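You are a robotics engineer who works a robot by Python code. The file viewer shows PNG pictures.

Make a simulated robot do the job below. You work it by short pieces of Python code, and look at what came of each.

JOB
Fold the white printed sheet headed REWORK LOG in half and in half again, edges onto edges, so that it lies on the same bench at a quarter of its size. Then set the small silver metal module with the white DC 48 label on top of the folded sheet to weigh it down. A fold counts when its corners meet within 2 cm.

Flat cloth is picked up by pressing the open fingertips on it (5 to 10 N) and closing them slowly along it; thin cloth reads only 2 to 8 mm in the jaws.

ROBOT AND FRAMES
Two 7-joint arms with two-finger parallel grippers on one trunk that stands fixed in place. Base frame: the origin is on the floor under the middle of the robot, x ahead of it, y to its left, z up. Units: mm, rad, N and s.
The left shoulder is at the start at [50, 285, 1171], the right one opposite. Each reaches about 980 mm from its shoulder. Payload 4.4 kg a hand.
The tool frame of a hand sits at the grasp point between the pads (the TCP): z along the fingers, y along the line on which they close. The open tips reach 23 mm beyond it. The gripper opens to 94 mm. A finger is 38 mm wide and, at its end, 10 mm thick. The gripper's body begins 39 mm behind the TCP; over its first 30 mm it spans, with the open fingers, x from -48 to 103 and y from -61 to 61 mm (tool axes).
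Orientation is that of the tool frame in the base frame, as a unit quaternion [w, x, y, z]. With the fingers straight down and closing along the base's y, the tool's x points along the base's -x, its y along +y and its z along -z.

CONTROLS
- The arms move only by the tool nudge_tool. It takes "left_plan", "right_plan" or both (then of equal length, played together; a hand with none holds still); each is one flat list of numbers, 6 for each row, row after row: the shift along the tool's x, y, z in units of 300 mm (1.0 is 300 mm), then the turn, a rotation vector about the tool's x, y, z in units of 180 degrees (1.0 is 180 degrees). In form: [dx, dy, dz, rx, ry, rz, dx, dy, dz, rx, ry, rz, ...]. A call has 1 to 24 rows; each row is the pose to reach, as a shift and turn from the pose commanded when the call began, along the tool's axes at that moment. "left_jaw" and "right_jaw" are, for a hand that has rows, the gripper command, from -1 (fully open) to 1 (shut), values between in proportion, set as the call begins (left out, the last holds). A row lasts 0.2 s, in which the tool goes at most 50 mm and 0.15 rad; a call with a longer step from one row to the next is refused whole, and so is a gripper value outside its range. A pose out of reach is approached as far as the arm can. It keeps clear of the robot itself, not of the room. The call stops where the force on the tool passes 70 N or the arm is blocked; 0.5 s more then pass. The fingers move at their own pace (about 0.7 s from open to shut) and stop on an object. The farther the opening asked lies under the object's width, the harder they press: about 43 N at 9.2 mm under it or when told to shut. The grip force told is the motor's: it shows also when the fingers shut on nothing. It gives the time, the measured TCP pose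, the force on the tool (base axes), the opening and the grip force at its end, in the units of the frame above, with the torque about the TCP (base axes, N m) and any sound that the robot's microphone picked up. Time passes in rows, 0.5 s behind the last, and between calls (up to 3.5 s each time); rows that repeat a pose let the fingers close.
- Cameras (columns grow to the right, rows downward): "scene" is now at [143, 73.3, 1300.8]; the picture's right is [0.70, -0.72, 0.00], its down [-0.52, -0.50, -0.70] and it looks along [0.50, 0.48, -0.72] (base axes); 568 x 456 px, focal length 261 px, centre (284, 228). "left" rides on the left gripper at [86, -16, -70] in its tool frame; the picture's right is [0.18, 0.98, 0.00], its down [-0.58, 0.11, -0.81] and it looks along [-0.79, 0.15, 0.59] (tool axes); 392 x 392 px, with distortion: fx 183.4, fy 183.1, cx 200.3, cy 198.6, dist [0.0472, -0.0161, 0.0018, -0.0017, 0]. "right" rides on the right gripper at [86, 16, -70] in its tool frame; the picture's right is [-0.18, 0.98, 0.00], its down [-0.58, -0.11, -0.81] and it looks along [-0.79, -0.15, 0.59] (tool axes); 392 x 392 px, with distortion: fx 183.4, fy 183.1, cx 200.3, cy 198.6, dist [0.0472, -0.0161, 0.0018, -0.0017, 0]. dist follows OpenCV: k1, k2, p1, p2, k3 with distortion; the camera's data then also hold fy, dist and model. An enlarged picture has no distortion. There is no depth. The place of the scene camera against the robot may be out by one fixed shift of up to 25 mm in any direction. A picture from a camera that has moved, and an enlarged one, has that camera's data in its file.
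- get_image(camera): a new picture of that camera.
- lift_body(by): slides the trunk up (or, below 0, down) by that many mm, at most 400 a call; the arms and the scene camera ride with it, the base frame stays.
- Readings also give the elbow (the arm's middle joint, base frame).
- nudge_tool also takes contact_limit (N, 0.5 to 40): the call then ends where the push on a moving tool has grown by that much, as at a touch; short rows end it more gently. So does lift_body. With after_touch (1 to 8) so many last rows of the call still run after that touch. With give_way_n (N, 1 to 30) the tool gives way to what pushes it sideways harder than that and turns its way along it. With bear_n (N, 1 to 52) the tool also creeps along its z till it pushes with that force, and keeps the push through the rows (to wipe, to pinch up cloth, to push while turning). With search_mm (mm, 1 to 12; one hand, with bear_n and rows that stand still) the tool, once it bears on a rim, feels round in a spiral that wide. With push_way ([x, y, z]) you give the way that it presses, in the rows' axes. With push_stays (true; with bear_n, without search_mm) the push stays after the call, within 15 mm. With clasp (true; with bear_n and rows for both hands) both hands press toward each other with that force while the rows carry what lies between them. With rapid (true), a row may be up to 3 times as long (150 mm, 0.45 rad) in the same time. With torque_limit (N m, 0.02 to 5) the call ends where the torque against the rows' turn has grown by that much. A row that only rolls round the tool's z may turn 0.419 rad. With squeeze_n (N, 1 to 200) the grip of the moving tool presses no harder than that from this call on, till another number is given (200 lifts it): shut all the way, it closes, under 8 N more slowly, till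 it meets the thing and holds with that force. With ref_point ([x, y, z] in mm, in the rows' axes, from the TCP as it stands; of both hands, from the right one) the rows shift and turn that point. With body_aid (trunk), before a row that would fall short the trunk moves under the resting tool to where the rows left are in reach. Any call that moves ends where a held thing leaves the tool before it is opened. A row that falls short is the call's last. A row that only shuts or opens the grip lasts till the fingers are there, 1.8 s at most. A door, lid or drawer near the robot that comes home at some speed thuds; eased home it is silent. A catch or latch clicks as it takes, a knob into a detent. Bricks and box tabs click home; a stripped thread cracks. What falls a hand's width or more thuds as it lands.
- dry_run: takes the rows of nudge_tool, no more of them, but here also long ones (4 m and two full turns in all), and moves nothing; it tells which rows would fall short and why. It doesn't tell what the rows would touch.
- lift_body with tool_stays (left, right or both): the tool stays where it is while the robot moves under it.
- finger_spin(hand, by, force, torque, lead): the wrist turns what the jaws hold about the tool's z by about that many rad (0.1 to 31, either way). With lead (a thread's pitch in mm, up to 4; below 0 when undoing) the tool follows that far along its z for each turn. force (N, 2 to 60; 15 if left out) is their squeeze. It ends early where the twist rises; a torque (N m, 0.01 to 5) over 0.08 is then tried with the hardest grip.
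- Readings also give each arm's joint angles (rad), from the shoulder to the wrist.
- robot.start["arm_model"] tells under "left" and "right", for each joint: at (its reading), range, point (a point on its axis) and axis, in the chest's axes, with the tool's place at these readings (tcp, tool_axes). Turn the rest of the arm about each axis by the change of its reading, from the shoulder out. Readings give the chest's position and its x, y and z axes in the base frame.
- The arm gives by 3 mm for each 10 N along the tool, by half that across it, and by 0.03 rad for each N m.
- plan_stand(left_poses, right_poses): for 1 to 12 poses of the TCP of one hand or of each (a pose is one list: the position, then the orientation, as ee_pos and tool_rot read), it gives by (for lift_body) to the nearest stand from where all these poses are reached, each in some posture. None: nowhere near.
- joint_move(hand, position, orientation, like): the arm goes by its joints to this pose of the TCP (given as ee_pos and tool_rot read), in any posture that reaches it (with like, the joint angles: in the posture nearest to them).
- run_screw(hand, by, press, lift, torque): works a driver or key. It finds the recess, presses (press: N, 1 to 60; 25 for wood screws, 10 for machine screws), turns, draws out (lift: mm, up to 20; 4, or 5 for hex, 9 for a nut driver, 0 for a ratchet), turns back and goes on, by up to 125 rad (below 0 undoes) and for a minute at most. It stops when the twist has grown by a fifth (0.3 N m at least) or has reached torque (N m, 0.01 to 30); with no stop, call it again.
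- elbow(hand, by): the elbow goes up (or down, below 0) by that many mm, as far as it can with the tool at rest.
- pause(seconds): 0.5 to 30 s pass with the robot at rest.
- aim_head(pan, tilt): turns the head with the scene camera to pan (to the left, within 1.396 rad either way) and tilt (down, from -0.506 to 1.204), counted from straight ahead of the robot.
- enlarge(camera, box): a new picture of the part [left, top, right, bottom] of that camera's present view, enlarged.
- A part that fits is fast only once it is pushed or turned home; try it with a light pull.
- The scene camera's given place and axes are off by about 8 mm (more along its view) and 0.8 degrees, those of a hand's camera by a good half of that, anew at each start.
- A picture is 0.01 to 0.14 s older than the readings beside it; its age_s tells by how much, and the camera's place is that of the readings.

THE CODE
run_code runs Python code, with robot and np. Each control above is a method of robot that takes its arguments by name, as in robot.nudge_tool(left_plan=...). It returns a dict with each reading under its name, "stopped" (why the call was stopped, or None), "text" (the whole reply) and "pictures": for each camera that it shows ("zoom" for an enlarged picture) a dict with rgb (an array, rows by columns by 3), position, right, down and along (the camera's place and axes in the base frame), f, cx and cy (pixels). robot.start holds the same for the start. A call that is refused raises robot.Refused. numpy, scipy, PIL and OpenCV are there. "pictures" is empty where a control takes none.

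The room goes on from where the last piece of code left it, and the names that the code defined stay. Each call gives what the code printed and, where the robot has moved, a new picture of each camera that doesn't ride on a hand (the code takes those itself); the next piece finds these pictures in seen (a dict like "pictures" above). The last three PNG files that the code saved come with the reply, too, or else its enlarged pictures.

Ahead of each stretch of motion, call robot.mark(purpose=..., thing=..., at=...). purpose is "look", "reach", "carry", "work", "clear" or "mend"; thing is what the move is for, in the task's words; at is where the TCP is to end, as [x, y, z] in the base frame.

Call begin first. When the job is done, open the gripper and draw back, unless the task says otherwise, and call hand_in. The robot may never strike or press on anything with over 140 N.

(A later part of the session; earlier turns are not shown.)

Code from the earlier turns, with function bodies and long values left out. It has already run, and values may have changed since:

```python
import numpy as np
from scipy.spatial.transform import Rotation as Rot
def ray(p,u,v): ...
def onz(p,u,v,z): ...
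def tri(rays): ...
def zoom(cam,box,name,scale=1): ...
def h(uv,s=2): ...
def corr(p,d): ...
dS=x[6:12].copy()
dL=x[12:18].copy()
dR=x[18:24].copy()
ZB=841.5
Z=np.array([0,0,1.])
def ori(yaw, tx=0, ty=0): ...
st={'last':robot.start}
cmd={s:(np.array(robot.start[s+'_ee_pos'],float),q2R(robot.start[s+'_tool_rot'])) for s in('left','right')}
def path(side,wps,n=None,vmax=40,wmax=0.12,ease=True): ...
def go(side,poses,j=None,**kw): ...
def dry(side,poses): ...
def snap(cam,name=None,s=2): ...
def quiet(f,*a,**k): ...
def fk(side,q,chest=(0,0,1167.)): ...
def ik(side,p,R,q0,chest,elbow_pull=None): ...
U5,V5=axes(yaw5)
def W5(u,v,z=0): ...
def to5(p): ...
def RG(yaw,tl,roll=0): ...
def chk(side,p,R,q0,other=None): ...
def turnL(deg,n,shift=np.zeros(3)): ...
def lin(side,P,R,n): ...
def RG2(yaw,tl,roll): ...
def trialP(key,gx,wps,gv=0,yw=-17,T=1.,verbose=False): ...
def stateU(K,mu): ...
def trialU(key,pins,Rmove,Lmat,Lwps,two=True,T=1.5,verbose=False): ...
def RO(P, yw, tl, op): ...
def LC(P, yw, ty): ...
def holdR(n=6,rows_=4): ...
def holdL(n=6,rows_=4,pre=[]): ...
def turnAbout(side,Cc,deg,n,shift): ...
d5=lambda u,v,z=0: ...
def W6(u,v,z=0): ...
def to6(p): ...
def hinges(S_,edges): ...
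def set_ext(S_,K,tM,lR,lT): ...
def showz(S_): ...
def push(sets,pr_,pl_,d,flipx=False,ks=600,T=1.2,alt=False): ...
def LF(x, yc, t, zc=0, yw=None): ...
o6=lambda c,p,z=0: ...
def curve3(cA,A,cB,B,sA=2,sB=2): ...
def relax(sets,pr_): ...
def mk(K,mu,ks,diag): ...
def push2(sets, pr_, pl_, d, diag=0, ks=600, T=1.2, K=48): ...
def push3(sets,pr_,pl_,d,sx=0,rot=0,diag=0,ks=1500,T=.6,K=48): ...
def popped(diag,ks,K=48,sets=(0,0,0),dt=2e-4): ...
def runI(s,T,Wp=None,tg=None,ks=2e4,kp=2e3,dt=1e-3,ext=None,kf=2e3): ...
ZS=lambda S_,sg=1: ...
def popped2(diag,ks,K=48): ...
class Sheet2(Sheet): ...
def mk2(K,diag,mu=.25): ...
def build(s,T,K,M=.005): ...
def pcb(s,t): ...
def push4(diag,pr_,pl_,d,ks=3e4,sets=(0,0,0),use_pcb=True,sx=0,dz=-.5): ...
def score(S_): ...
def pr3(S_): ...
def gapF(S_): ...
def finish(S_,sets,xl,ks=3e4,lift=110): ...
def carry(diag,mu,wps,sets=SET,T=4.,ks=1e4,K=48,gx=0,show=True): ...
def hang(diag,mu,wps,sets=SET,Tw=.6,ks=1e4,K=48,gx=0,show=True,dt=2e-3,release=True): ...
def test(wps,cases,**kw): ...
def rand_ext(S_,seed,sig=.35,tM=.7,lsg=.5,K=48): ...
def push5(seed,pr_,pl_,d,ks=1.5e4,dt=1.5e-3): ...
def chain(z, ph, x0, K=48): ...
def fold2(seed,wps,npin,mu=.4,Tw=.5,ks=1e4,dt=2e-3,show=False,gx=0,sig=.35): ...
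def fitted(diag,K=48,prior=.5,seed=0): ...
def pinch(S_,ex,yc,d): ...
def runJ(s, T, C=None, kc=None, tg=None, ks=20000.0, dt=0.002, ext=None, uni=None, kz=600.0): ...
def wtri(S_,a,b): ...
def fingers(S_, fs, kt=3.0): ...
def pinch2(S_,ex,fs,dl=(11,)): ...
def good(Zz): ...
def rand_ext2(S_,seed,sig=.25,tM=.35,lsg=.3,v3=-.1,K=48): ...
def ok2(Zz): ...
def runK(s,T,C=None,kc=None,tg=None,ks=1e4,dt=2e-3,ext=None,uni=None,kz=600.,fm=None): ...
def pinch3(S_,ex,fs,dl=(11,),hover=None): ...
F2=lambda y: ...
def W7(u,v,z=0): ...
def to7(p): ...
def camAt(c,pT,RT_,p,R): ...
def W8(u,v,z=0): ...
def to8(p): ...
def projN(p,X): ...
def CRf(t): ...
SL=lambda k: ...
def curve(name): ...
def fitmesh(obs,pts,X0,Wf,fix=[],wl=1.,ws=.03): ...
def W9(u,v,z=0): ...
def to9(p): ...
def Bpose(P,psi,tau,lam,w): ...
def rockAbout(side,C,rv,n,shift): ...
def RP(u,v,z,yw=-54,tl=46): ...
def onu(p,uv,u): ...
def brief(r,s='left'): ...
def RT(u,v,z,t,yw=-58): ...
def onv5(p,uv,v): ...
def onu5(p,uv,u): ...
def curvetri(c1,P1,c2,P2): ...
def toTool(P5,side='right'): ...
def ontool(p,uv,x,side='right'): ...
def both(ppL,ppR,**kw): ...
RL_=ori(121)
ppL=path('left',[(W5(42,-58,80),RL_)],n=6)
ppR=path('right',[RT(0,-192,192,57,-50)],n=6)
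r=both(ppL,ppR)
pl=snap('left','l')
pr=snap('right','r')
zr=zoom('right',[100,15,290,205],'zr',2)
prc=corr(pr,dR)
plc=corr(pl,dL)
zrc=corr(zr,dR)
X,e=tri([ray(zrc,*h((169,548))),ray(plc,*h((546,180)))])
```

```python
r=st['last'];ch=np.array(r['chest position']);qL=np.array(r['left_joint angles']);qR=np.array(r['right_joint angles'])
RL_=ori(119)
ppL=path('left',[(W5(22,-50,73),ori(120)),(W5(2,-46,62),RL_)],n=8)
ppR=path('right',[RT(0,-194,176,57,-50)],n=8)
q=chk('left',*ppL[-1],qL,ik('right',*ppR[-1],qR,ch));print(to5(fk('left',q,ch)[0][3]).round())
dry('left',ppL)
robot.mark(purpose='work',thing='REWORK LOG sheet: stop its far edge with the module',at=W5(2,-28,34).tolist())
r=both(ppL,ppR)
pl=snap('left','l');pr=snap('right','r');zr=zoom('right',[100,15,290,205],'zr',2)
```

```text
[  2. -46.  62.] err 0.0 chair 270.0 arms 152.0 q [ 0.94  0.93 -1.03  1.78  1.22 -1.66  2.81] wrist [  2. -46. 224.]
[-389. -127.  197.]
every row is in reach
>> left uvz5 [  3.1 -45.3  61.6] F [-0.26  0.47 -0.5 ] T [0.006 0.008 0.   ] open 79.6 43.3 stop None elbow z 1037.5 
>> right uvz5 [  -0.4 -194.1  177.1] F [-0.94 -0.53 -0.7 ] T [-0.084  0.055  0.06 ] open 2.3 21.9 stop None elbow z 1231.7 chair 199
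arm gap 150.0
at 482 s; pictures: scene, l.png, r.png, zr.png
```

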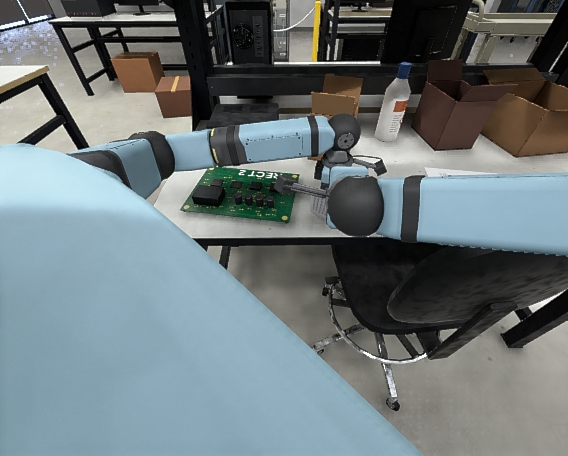

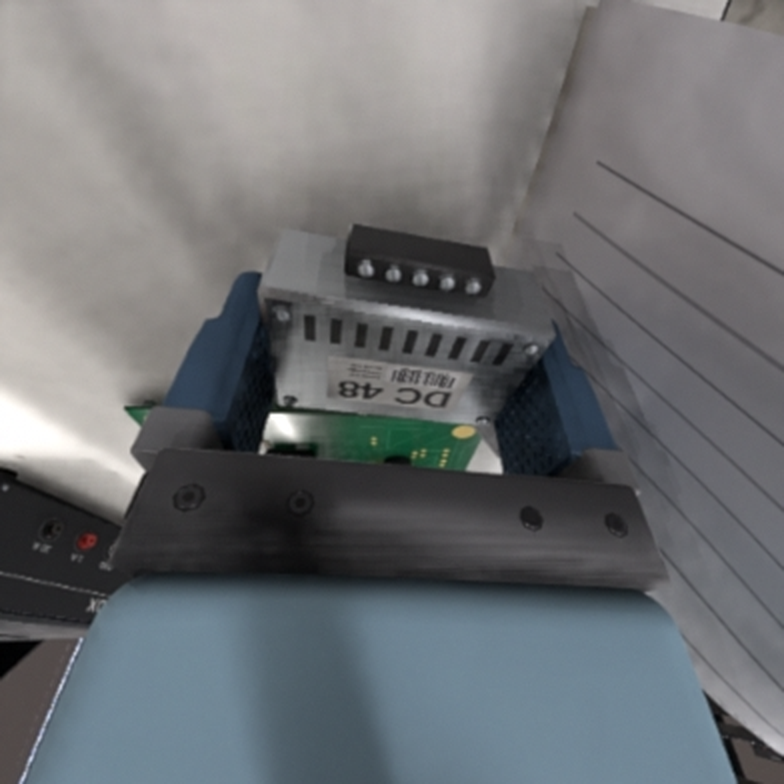

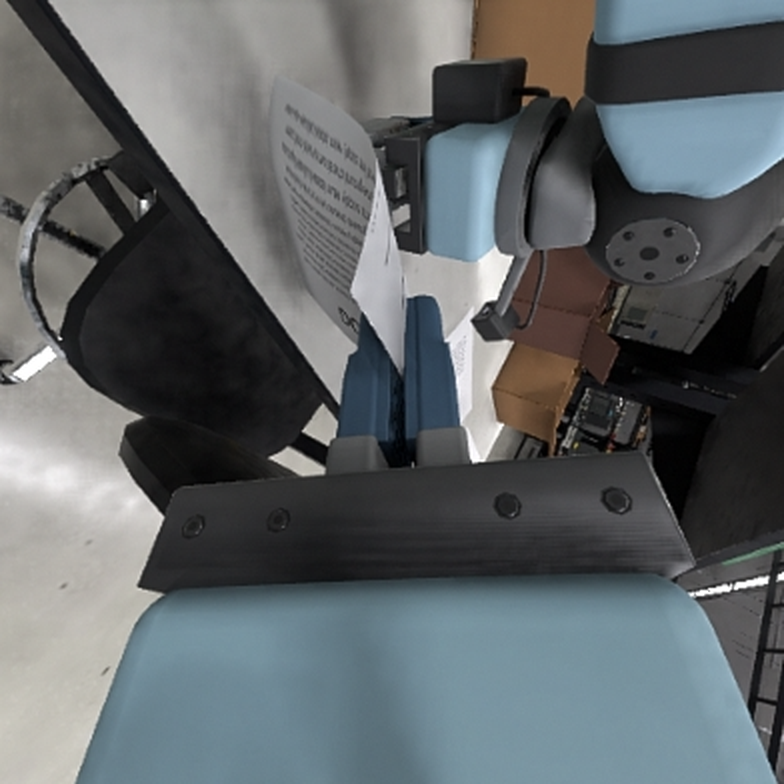

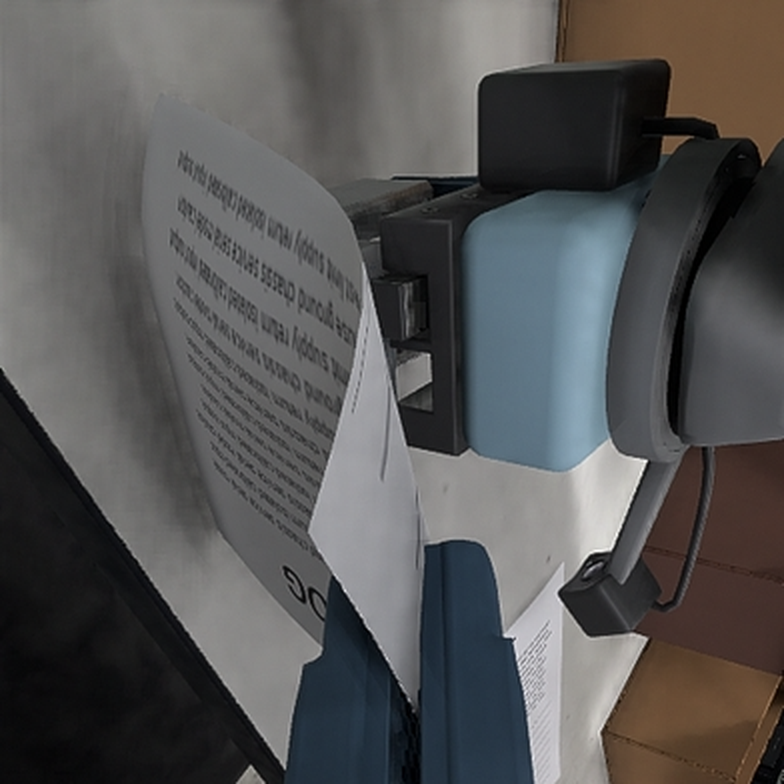

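```python
prc=corr(pr,dR);plc=corr(pl,dL);zrc=corr(zr,dR)
for uv in[(309,528),(361,300),(359,245),(338,198),(290,160),(230,127),(160,94)]:
    print(uv,[np.round(a,0).tolist() for a in ontool(zrc,uv,38)])
X,e=tri([ray(zrc,*h((160,94))),ray(plc,*h((479,432)))]);print('far crease corner',to5(X).round(1),e)
X,e=tri([ray(zrc,*h((220,532))),ray(plc,*h((585,8)))]);print('far open corner',to5(X).round(1),e)
print('edge on z=0..',[[to5(onz(zrc,*h(uv),ZB+z)).round().tolist() for z in (0,10)] for uv in[(143,190),(150,270),(178,400),(220,532)]])
print([[to5(onz(plc,*h(uv),ZB+z)).round().tolist() for z in (0,10)] for uv in[(585,8),(600,3),(548,120),(520,220)]])
```

```text
(309, 528) [[38.0, -6.0, -3.0], [-38.0, -201.0, 174.0]]
(361, 300) [[38.0, -2.0, 48.0], [-39.0, -155.0, 149.0]]
(359, 245) [[38.0, -3.0, 68.0], [-40.0, -139.0, 137.0]]
(338, 198) [[38.0, -8.0, 91.0], [-40.0, -123.0, 121.0]]
(290, 160) [[38.0, -20.0, 118.0], [-40.0, -106.0, 97.0]]
(230, 127) [[38.0, -37.0, 151.0], [-41.0, -88.0, 64.0]]
(160, 94) [[38.0, -64.0, 198.0], [-41.0, -63.0, 16.0]]
far crease corner [-48.6 -82.7  43.6] [4.4, 4.4]
far open corner [ 79.8 -91.7   2.7] [5.7, 5.7]
edge on z=0.. [[[-20.0, -68.0, 0.0], [-23.0, -76.0, 10.0]], [[-2.0, -77.0, 0.0], [-5.0, -85.0, 10.0]], [[36.0, -87.0, 0.0], [30.0, -94.0, 10.0]], [[87.0, -93.0, 0.0], [79.0, -100.0, 10.0]]]
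[[[75.0, -89.0, 0.0], [77.0, -85.0, 10.0]], [[76.0, -92.0, 0.0], [78.0, -88.0, 10.0]], [[53.0, -87.0, 0.0], [56.0, -84.0, 10.0]], [[23.0, -87.0, 0.0], [28.0, -84.0, 10.0]]]
at 482 s; pictures: none, as the robot has not moved
```

```python
def LW(u,v,z,lam,yw=121):
    R=Rot.from_rotvec(np.radians(-lam)*U5)*ori(yw)
    return (W5(u,v,z)-R.apply([0,48,23]),R)
p,R=cmd['left'];print('contact now',to5(p+R.apply([0,48,23])).round(1))
r=st['last'];ch=np.array(r['chest position']);qL=np.array(r['left_joint angles']);qR=np.array(r['right_joint angles'])
ppL=path('left',[LW(-4,-87,45,16,120)],n=8);ppR=path('right',[RT(0,-168,170,57,-50)],n=8)
q=chk('left',*ppL[-1],qL,ik('right',*ppR[-1],qR,ch));q=chk('left',*LW(-4,-74,52,26,120),q,ik('right',*RT(0,-142,168,56,-50),qR,ch))
dry('left',ppL+[LW(-4,-74,52,26,120)])
for lam,z in((16,45),(26,52)):
    p,R=LW(-4,-87,z,lam,120);print('lowest',min(to5(p+R.apply(c))[2] for c in([23,-40,30.7],[-23,-40,30.7],[19,-50,23],[-19,-50,23])).round(1),'cam',to5(p+R.apply([86,-16,-70])).round())
robot.mark(purpose='work',thing='REWORK LOG sheet: bend it at the middle for the second fold',at=RT(0,-142,168,56,-50)[0].tolist())
r=both(ppL,ppR)
pl=snap('left','l');pr=snap('right','r');zr=zoom('right',[80,15,290,225],'zr',2)
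```

```text
contact now [ -6.3 -93.3  39. ]
[  4. -35.  54.] err 0.0 chair 277.0 arms 170.0 q [ 0.92  0.88 -0.97  1.6   1.44 -1.73  2.71] wrist [  4.  10. 210.]
[  4. -21.  52.] err 0.0 chair 288.0 arms 173.0 q [ 0.93  0.84 -0.95  1.47  1.57 -1.81  2.64] wrist [  4.  50. 197.]
every row is in reach
lowest 12.6 cam [ 91. -14. 121.]
lowest 5.4 cam [ 91.  -2. 114.]
>> left uvz5 [  5.6 -35.   55.2] F [ 0.39  0.33 -1.  ] T [0.011 0.03  0.01 ] open 79.6 42.7 stop None elbow z 1031.0 
>> right uvz5 [  -0.6 -168.2  172.5] F [-0.52 -1.12  1.9 ] T [ 0.012 -0.048  0.01 ] open 2.5 22.5 stop None elbow z 1227.3 chair 195
arm gap 169.0
at 484 s; pictures: scene, l.png, r.png, zr.png
```

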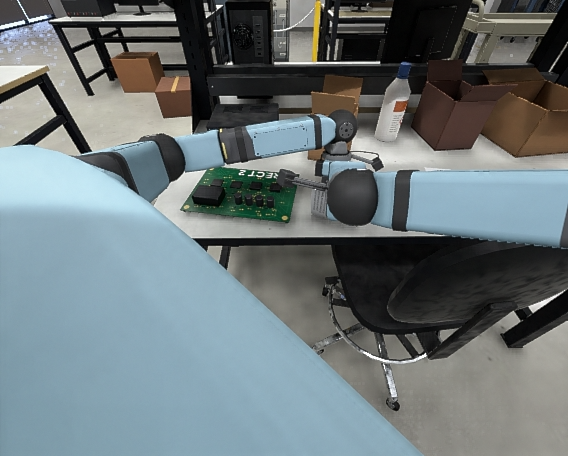

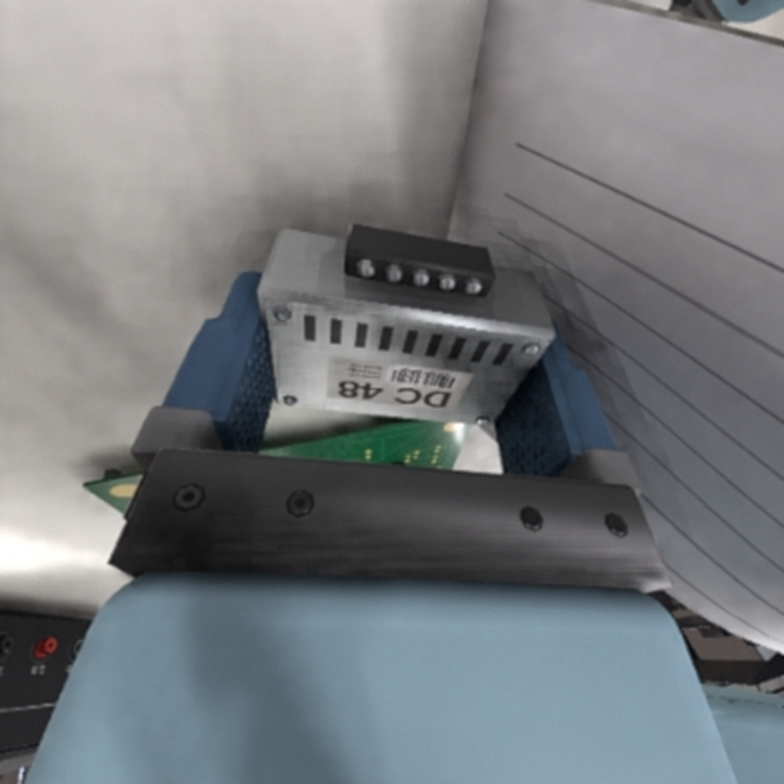

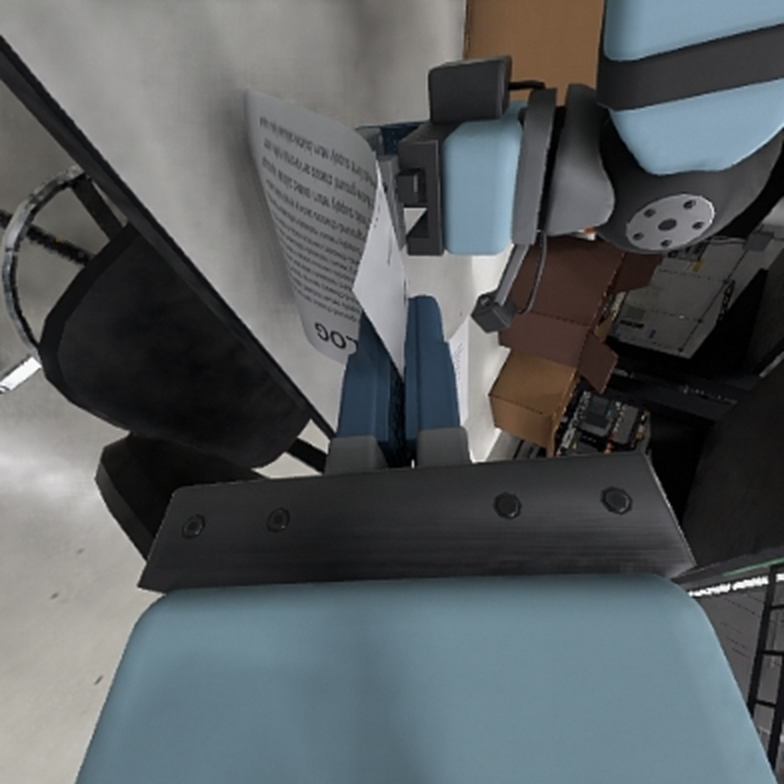

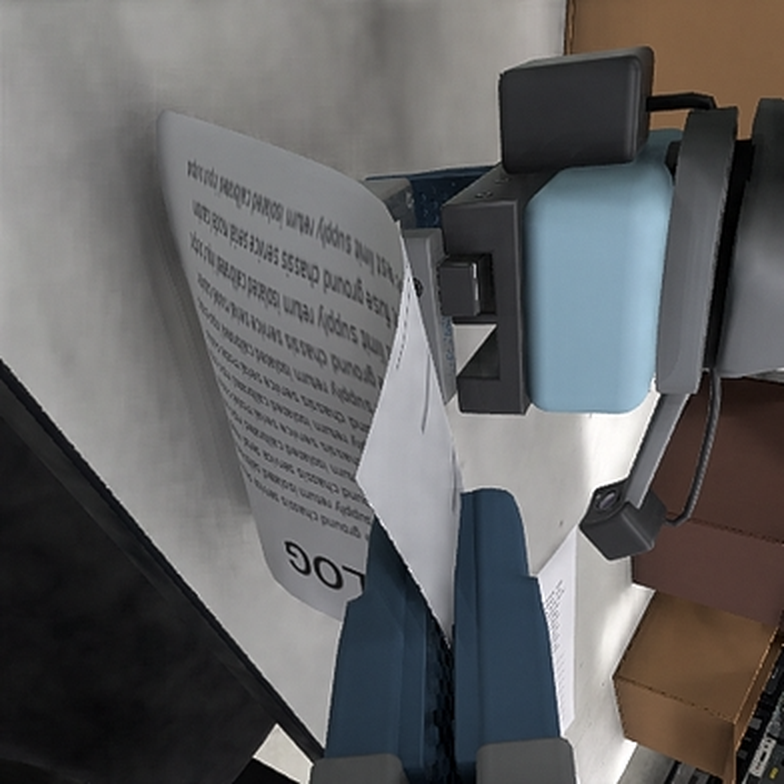

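```python
prc=corr(pr,dR);plc=corr(pl,dL);zrc=corr(zr,dR)
def trace(p,pts,x=38):
    prev=None;s=0
    for uv in pts:
        a,b=ontool(p,uv,x)
        if prev is not None: d=b-prev;s+=np.linalg.norm(d);print(uv,b.round(),'s %d dep %d'%(s,np.degrees(np.arctan2(-d[2],d[1]))))
        else: print(uv,b.round())
        prev=b
trace(zrc,[(357,478),(385,365),(404,270),(399,225),(378,195),(335,167),(255,137),(165,110)])
print('edge',[to5(onz(zrc,*h(uv),ZB+1)).round().tolist() for uv in[(160,115),(158,160),(185,280),(225,420),(272,590)]])
print('edge L',[to5(onz(plc,*h(uv),ZB+1)).round().tolist() for uv in[(486,2),(468,120),(450,225)]])
r=robot.pause(seconds=1);st['last']=r;brief(r,'right');brief(r,'left')
```

```text
(357, 478) [ -38. -175.  170.]
(385, 365) [ -39. -154.  159.] s 23 dep 27
(404, 270) [ -39. -130.  145.] s 50 dep 29
(399, 225) [ -39. -116.  134.] s 68 dep 37
(378, 195) [ -40. -105.  122.] s 85 dep 49
(335, 167) [-40. -94. 102.] s 108 dep 59
(255, 137) [-40. -78.  64.] s 149 dep 67
(165, 110) [-40. -58.   9.] s 207 dep 70
edge [[-38.0, -54.0, 1.0], [-29.0, -61.0, 1.0], [2.0, -70.0, 1.0], [48.0, -79.0, 1.0], [125.0, -95.0, 1.0]]
edge L [[77.0, -68.0, 1.0], [54.0, -68.0, 1.0], [22.0, -66.0, 1.0]]
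>> right uvz5 [  -0.7 -167.7  172.8] F [-0.32 -1.41  1.91] T [-0.005 -0.022 -0.03 ] open 2.5 22.6 stop None elbow z 1227.3 chair 196
>> left uvz5 [  5.6 -35.   55.3] F [-0.31  1.15 -1.03] T [ 0.016 -0.013  0.04 ] open 79.6 43.2 stop None elbow z 1031.0
at 485 s; pictures: scene
```

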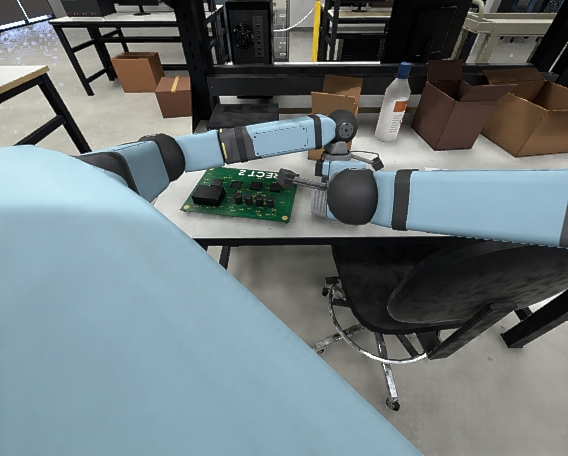

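```python
ppL=path('left',[LW(-4,-72,51,25,120)],n=8);ppR=path('right',[RT(0,-143,166,56,-50)],n=8)
r=both(ppL,ppR)
pl=snap('left','l');pr=snap('right','r');zr=zoom('right',[70,15,290,235],'zr',2)
```

```text
>> left uvz5 [  4.7 -19.9  52.8] F [ 0.19  0.87 -0.7 ] T [ 0.008 -0.006  0.02 ] open 79.6 43.0 stop None elbow z 1025.5 
>> right uvz5 [ 1.000e-01 -1.415e+02  1.674e+02] F [-1.25 -0.91  1.5 ] T [-0.031  0.089  0.   ] open 2.1 22.7 stop None elbow z 1226.3 chair 187
arm gap 173.0
at 487 s; pictures: scene, l.png, r.png, zr.png
```

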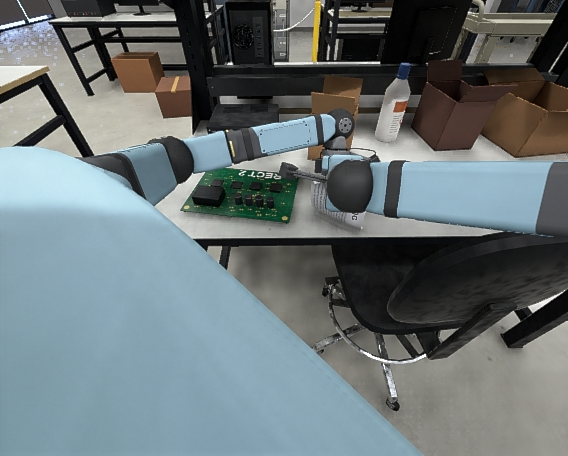

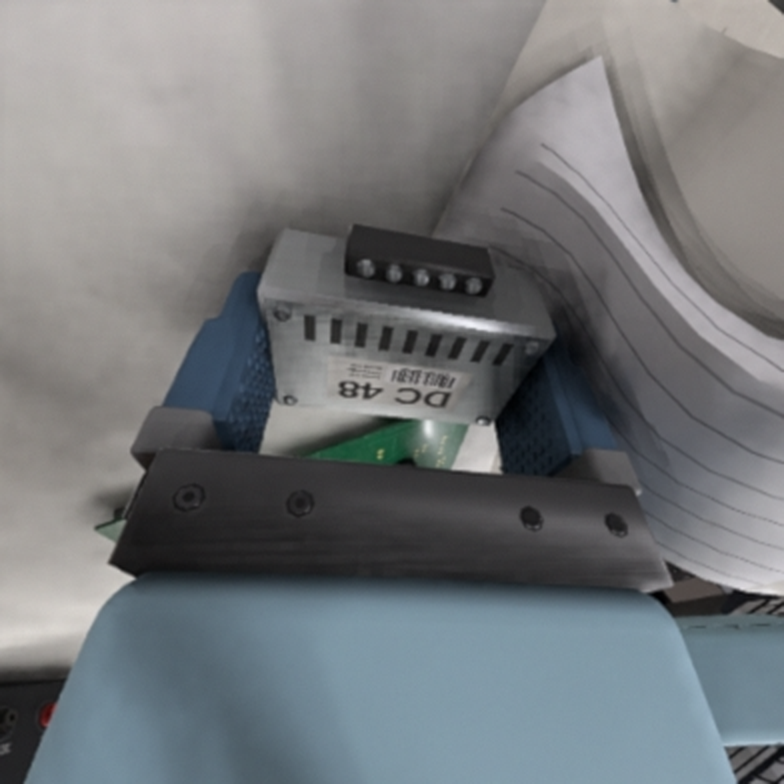

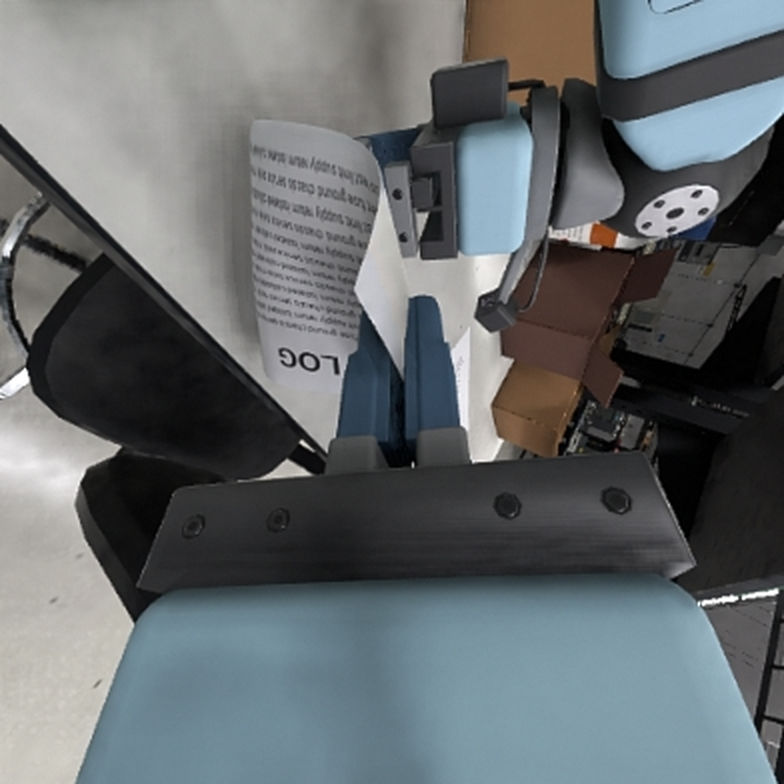

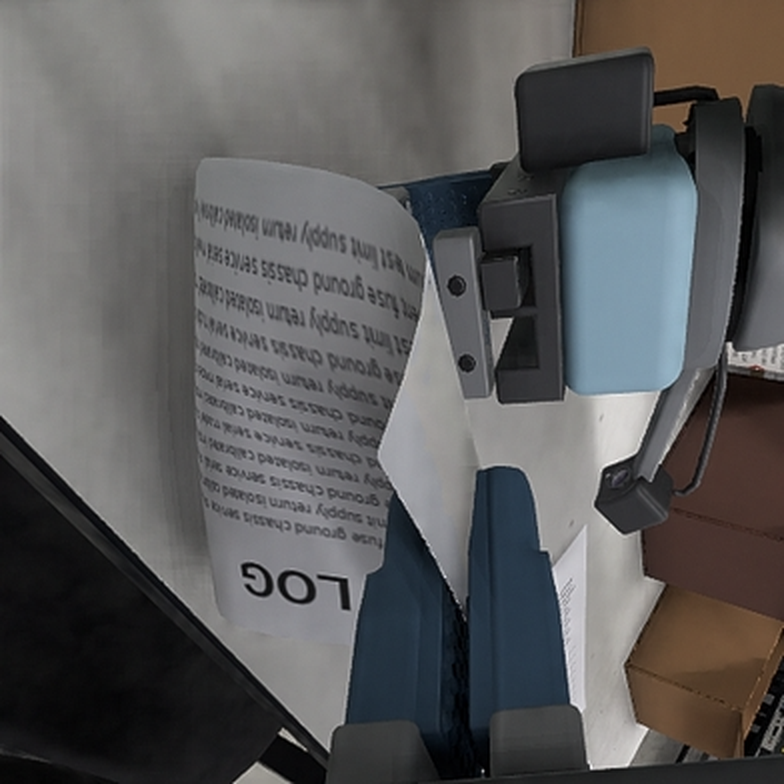

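```python
zl=zoom('left',[200,0,392,200],'zl',2)
zs=zoom('scene',[295,170,385,240],'zs',2)
prc=corr(pr,dR);plc=corr(pl,dL);zrc=corr(zr,dR)
trace(zrc,[(378,455),(405,365),(427,275),(420,230),(395,197),(350,175),(280,161),(203,157)])
print([to5(onz(plc,*h((602,56)),ZB+z)).round().tolist() for z in(0,10,20)])
print('edge L',[to5(onz(plc,*h(uv),ZB+1)).round().tolist() for uv in[(545,2),(500,110),(470,165),(437,225)]])
```

```text
(378, 455) [ -38. -148.  164.]
(405, 365) [ -38. -130.  155.] s 19 dep 26
(427, 275) [ -39. -107.  142.] s 45 dep 28
(420, 230) [-39. -93. 131.] s 63 dep 39
(395, 197) [-39. -82. 116.] s 82 dep 51
(350, 175) [-40. -73.  97.] s 103 dep 65
(280, 161) [-40. -68.  70.] s 130 dep 78
(203, 157) [-40. -67.  41.] s 159 dep 88
[[63.0, -110.0, 0.0], [66.0, -99.0, 10.0], [69.0, -88.0, 20.0]]
edge L [[76.0, -82.0, 1.0], [54.0, -74.0, 1.0], [40.0, -67.0, 1.0], [22.0, -56.0, 1.0]]
at 487 s; pictures: zl.png, zs.png
```

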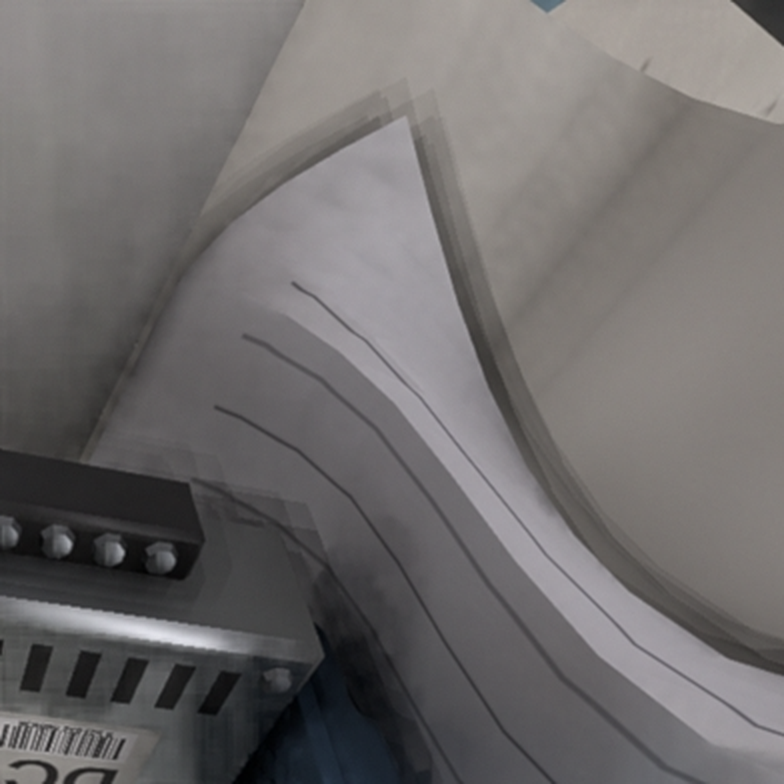

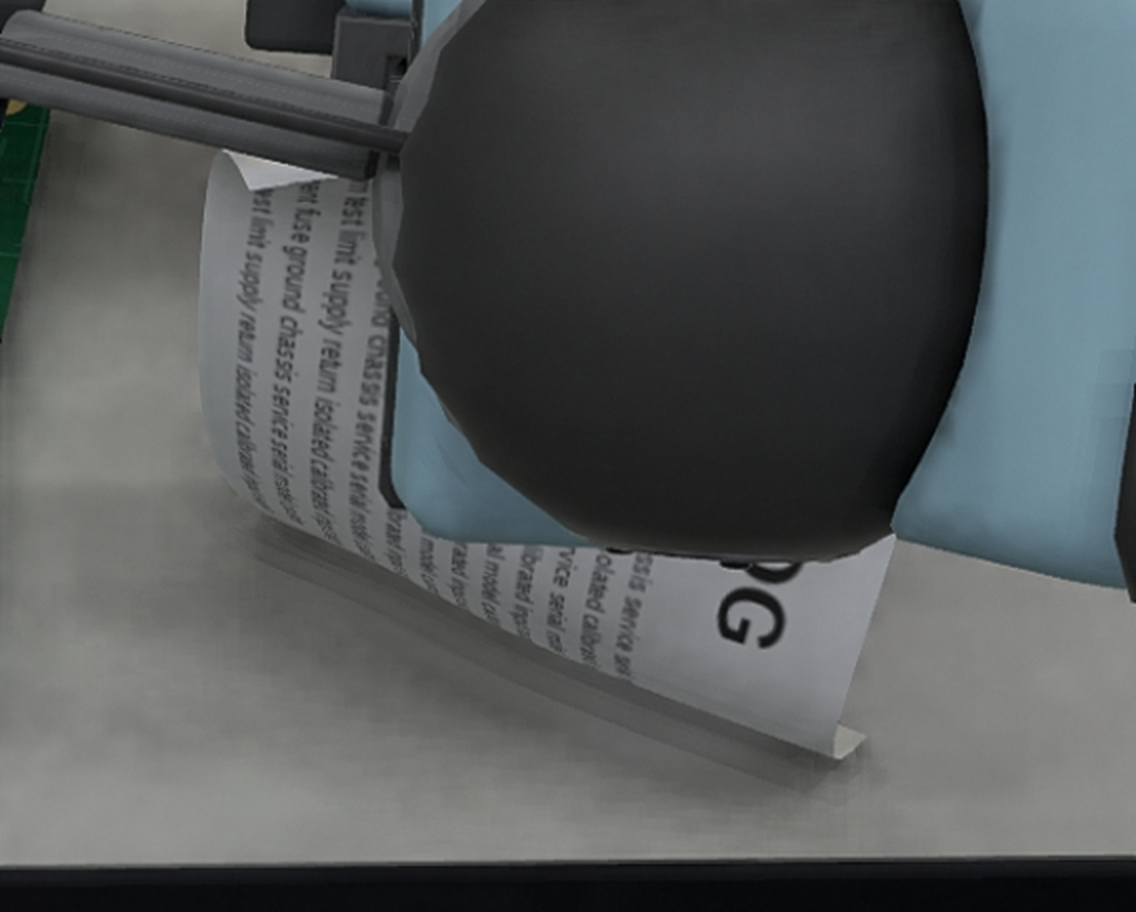

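```python
robot.mark(purpose='mend',thing='REWORK LOG sheet: unload the S-bend',at=RT(0,-178,190,56,-50)[0].tolist())
r=quiet(go,'right',path('right',[RT(0,-178,190,56,-50)],n=7));brief(r,'left')
pl=snap('left','l');pr=snap('right','r');zs=zoom('scene',[295,170,385,240],'zs',2)
```

```text
>> right uvz5 [  -0.8 -177.4  191.3] F [-0.27 -0.17 -1.1 ] T [-0.073  0.021  0.08 ] open 2.1 20.5 stop None elbow z 1241.2 chair 208
>> left uvz5 [  4.6 -19.9  52.6] F [ 0.01  1.28 -1.4 ] T [-0.011  0.034  0.03 ] open 79.6 42.7 stop None elbow z 1025.5
at 488 s; pictures: scene, l.png, r.png, zs.png
```

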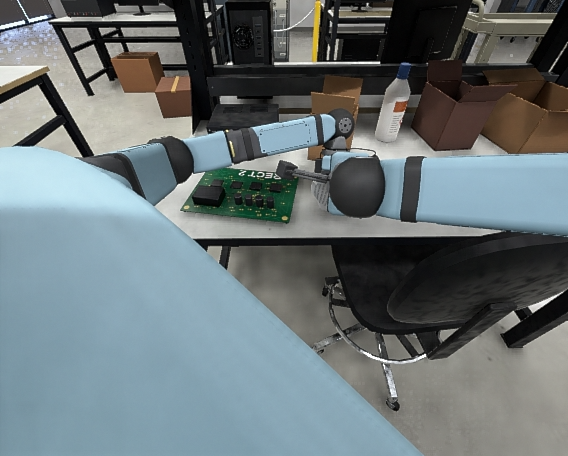

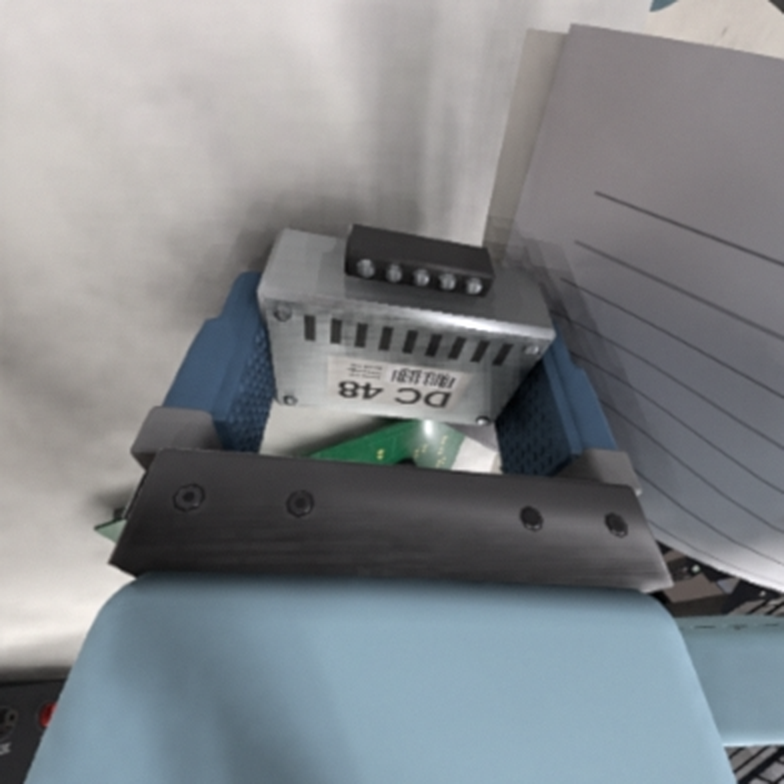

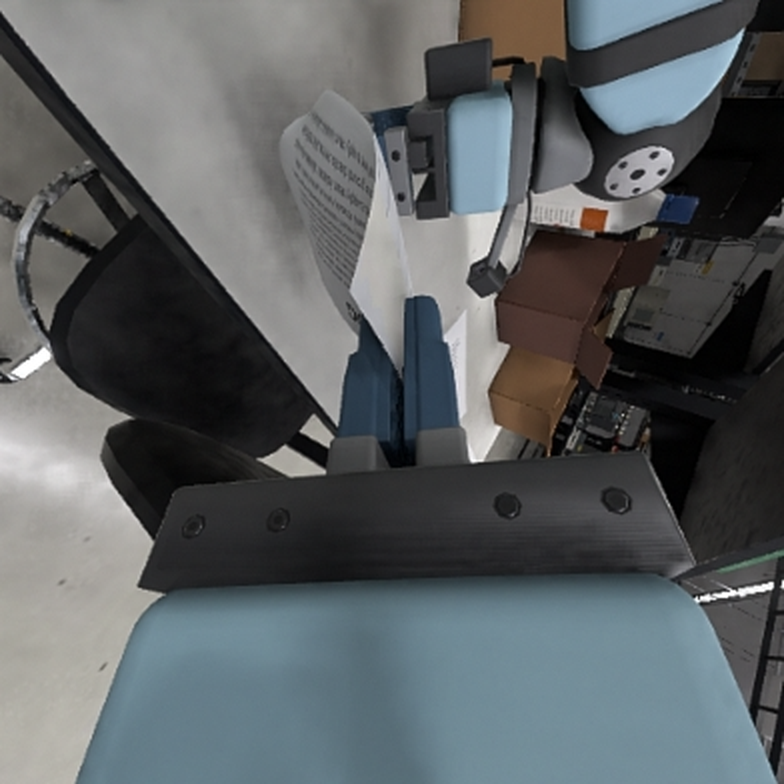

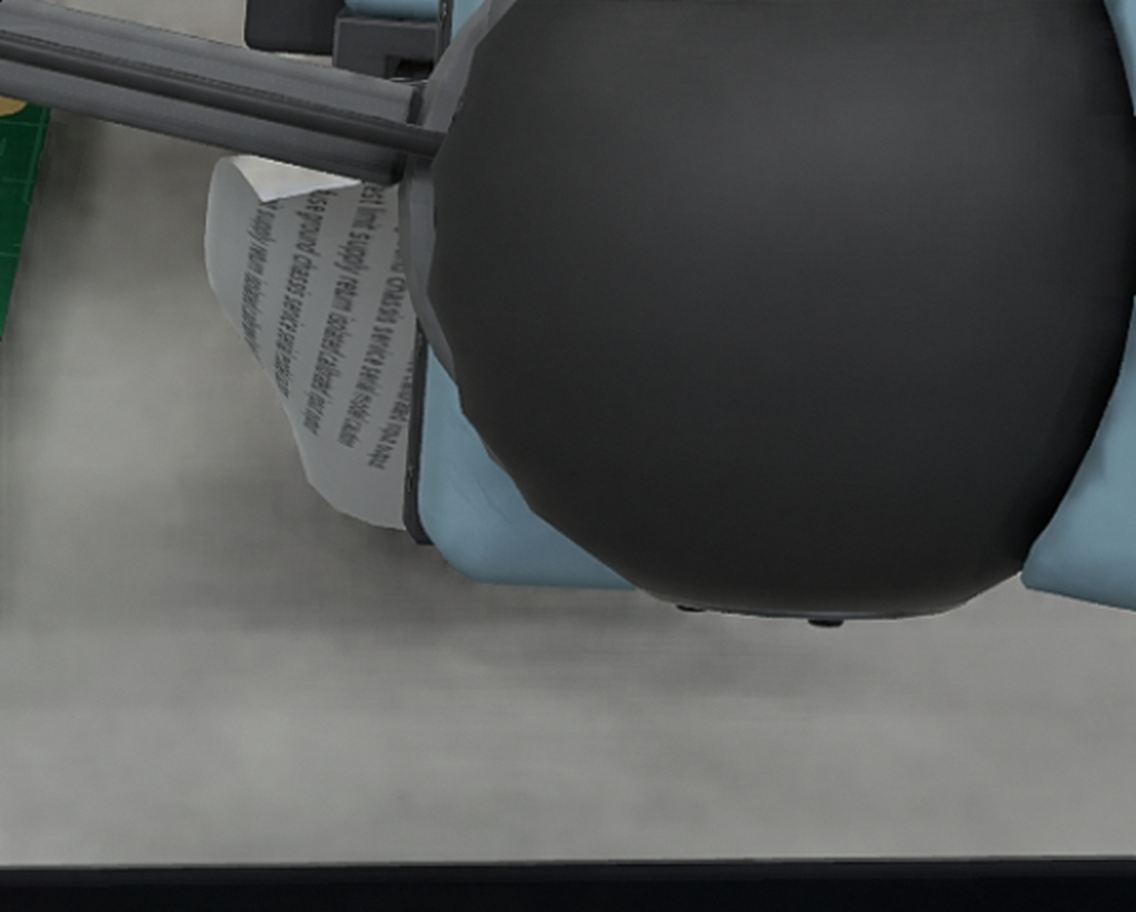

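```python
zr=zoom('right',[120,25,240,145],'zr',2)
zl=zoom('left',[200,170,290,260],'zl',2)
prc=corr(pr,dR);plc=corr(pl,dL);zrc=corr(zr,dR)
r=robot.pause(seconds=1);st['last']=r;brief(r,'right');brief(r,'left')
```

```text
>> right uvz5 [  -1.  -177.3  191.2] F [-0.13 -0.09 -0.44] T [-0.006 -0.008  0.04 ] open 2.1 20.1 stop None elbow z 1244.1 chair 208
>> left uvz5 [  4.6 -19.9  52.5] F [ 0.32 -0.24 -1.26] T [-0.039  0.031 -0.02 ] open 79.6 42.7 stop None elbow z 1025.5
at 489 s; pictures: scene, zr.png, zl.png
```

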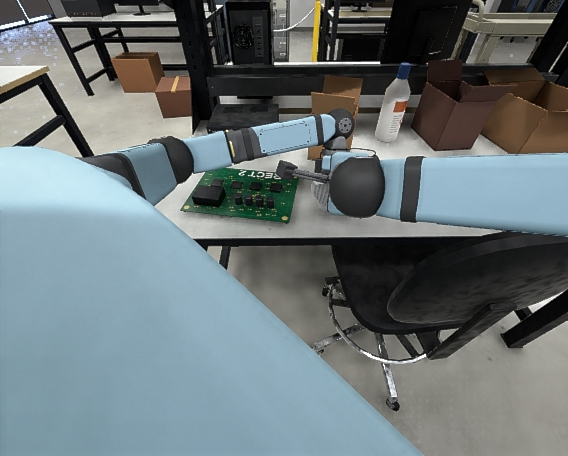

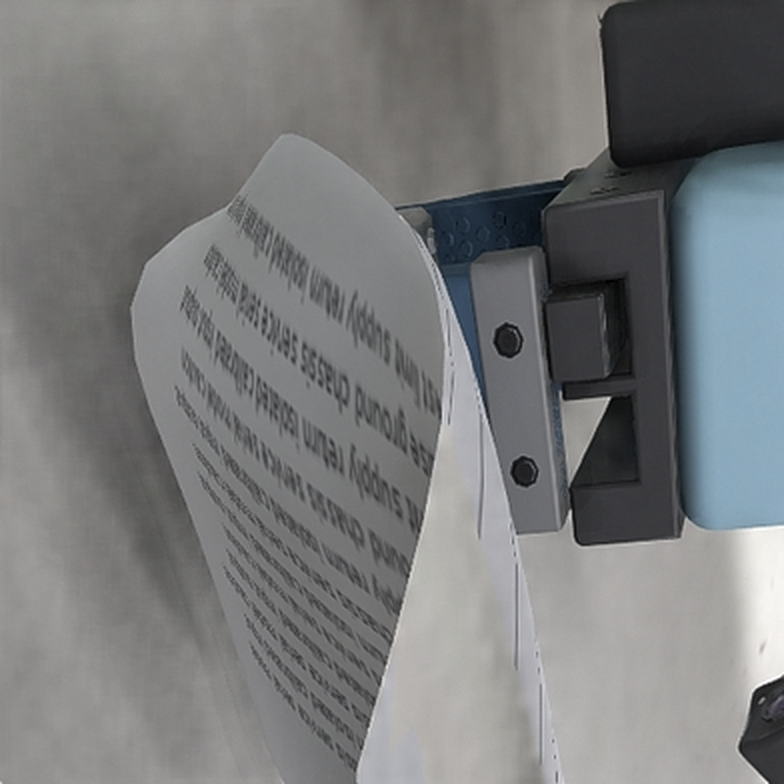

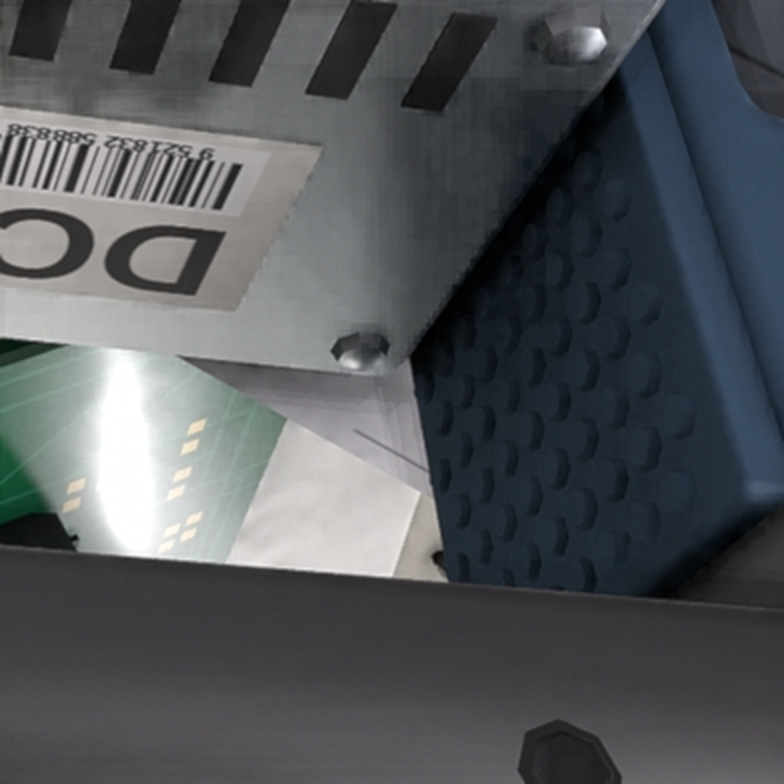

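```python
zlc=corr(zl,dL);zsc=corr(zs,dS)
X,e=tri([ray(zrc,*h((288,135))),ray(zlc,*h((420,492)))]);print('row3 col0',to5(X).round(1),e)
X,e=tri([ray(zrc,*h((288,135))),ray(zsc,*h((210,280)))]);print('row3 col0',to5(X).round(1),e)
X,e=tri([ray(zrc,*h((135,300))),ray(zsc,*h((312,490)))]);print('row4 col1',to5(X).round(1),e)
trace(prc,[(353,288),(366,225),(374,180),(373,140),(366,119),(347,100),(329,90)])
print('edge',[to5(onz(zrc,*h(uv),ZB+z)).round().tolist() for uv,z in[((133,310),1),((133,310),10),((190,520),1),((280,780),1)]])
print('L inner corner',[to5(onz(plc,*h((527,31)),ZB+z)).round().tolist() for z in(0,10,20)],'outer',[to5(onz(plc,*h((572,24)),ZB+z)).round().tolist() for z in(0,10,20)])
print('dog-ear edge',[onu5(zlc,uv,u).round().tolist() for uv,u in[((176,355),-35),((176,355),-20),((420,492),-40)]])
p,R=cmd['left'];print('module corners',[to5(p+R.apply(c)).round().tolist() for c in([-23,40,30.7],[23,40,30.7],[-23,-40,30.7],[-23,40,1.7],[-12,48,23],[12,48,23])])
```

```text
row3 col0 [-35.3 -53.8  68.6] [1.0, 1.0]
row3 col0 [-44.7 -91.9 106.9] [1.5, 1.5]
row4 col1 [-20.  -80.   49.3] [0.5, 0.5]
(353, 288) [ -39. -185.  190.]
(366, 225) [ -39. -164.  178.] s 24 dep 30
(374, 180) [ -40. -143.  165.] s 48 dep 31
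(373, 140) [ -40. -120.  148.] s 78 dep 36
(366, 119) [ -41. -104.  133.] s 99 dep 43
(347, 100) [-41. -87. 110.] s 127 dep 53
(329, 90) [-41. -77.  91.] s 150 dep 60
edge [[-3.0, -44.0, 1.0], [-6.0, -51.0, 10.0], [38.0, -50.0, 1.0], [109.0, -54.0, 1.0]]
L inner corner [[71.0, -79.0, 0.0], [73.0, -71.0, 10.0], [75.0, -63.0, 20.0]] outer [[71.0, -94.0, 0.0], [73.0, -85.0, 10.0], [75.0, -75.0, 20.0]]
dog-ear edge [[-35.0, -39.0, 47.0], [-20.0, -33.0, 55.0], [-40.0, -55.0, 68.0]]
module corners [[-25.0, -65.0, 39.0], [20.0, -71.0, 42.0], [-13.0, 7.0, 6.0], [-25.0, -53.0, 65.0], [-16.0, -70.0, 50.0], [8.0, -74.0, 52.0]]
at 489 s; pictures: none, as the robot has not moved
```

```python
robot.mark(purpose='mend',thing='DC 48 module: turn its long side toward the sheet',at=W5(85,45,90).tolist())
p,R=cmd['left']
pp=path('left',[(p+22*U5+22*V5+6*Z,Rot.from_rotvec(np.radians(-20)*U5)*ori(116)),(W5(85,50,92),ori(80))],vmax=22,wmax=.12)
dry('left',pp)
r=quiet(go,'left',pp);brief(r,'right')
pr=snap('right','r');zr=zoom('right',[110,15,260,165],'zr',2);zs=zoom('scene',[295,170,385,240],'zs',2)
```

```text
every row is in reach
>> left uvz5 [86.2 49.1 91.2] F [-0.13 -0.8  -0.5 ] T [ 0.009 -0.02  -0.01 ] open 79.6 43.3 stop None elbow z 1061.5 
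>> right uvz5 [  -0.8 -177.   191. ] F [-0.59  0.22 -0.4 ] T [0.006 0.008 0.01 ] open 1.7 20.0 stop None elbow z 1243.8 chair 209
at 492 s; pictures: scene, r.png, zr.png, zs.png
```

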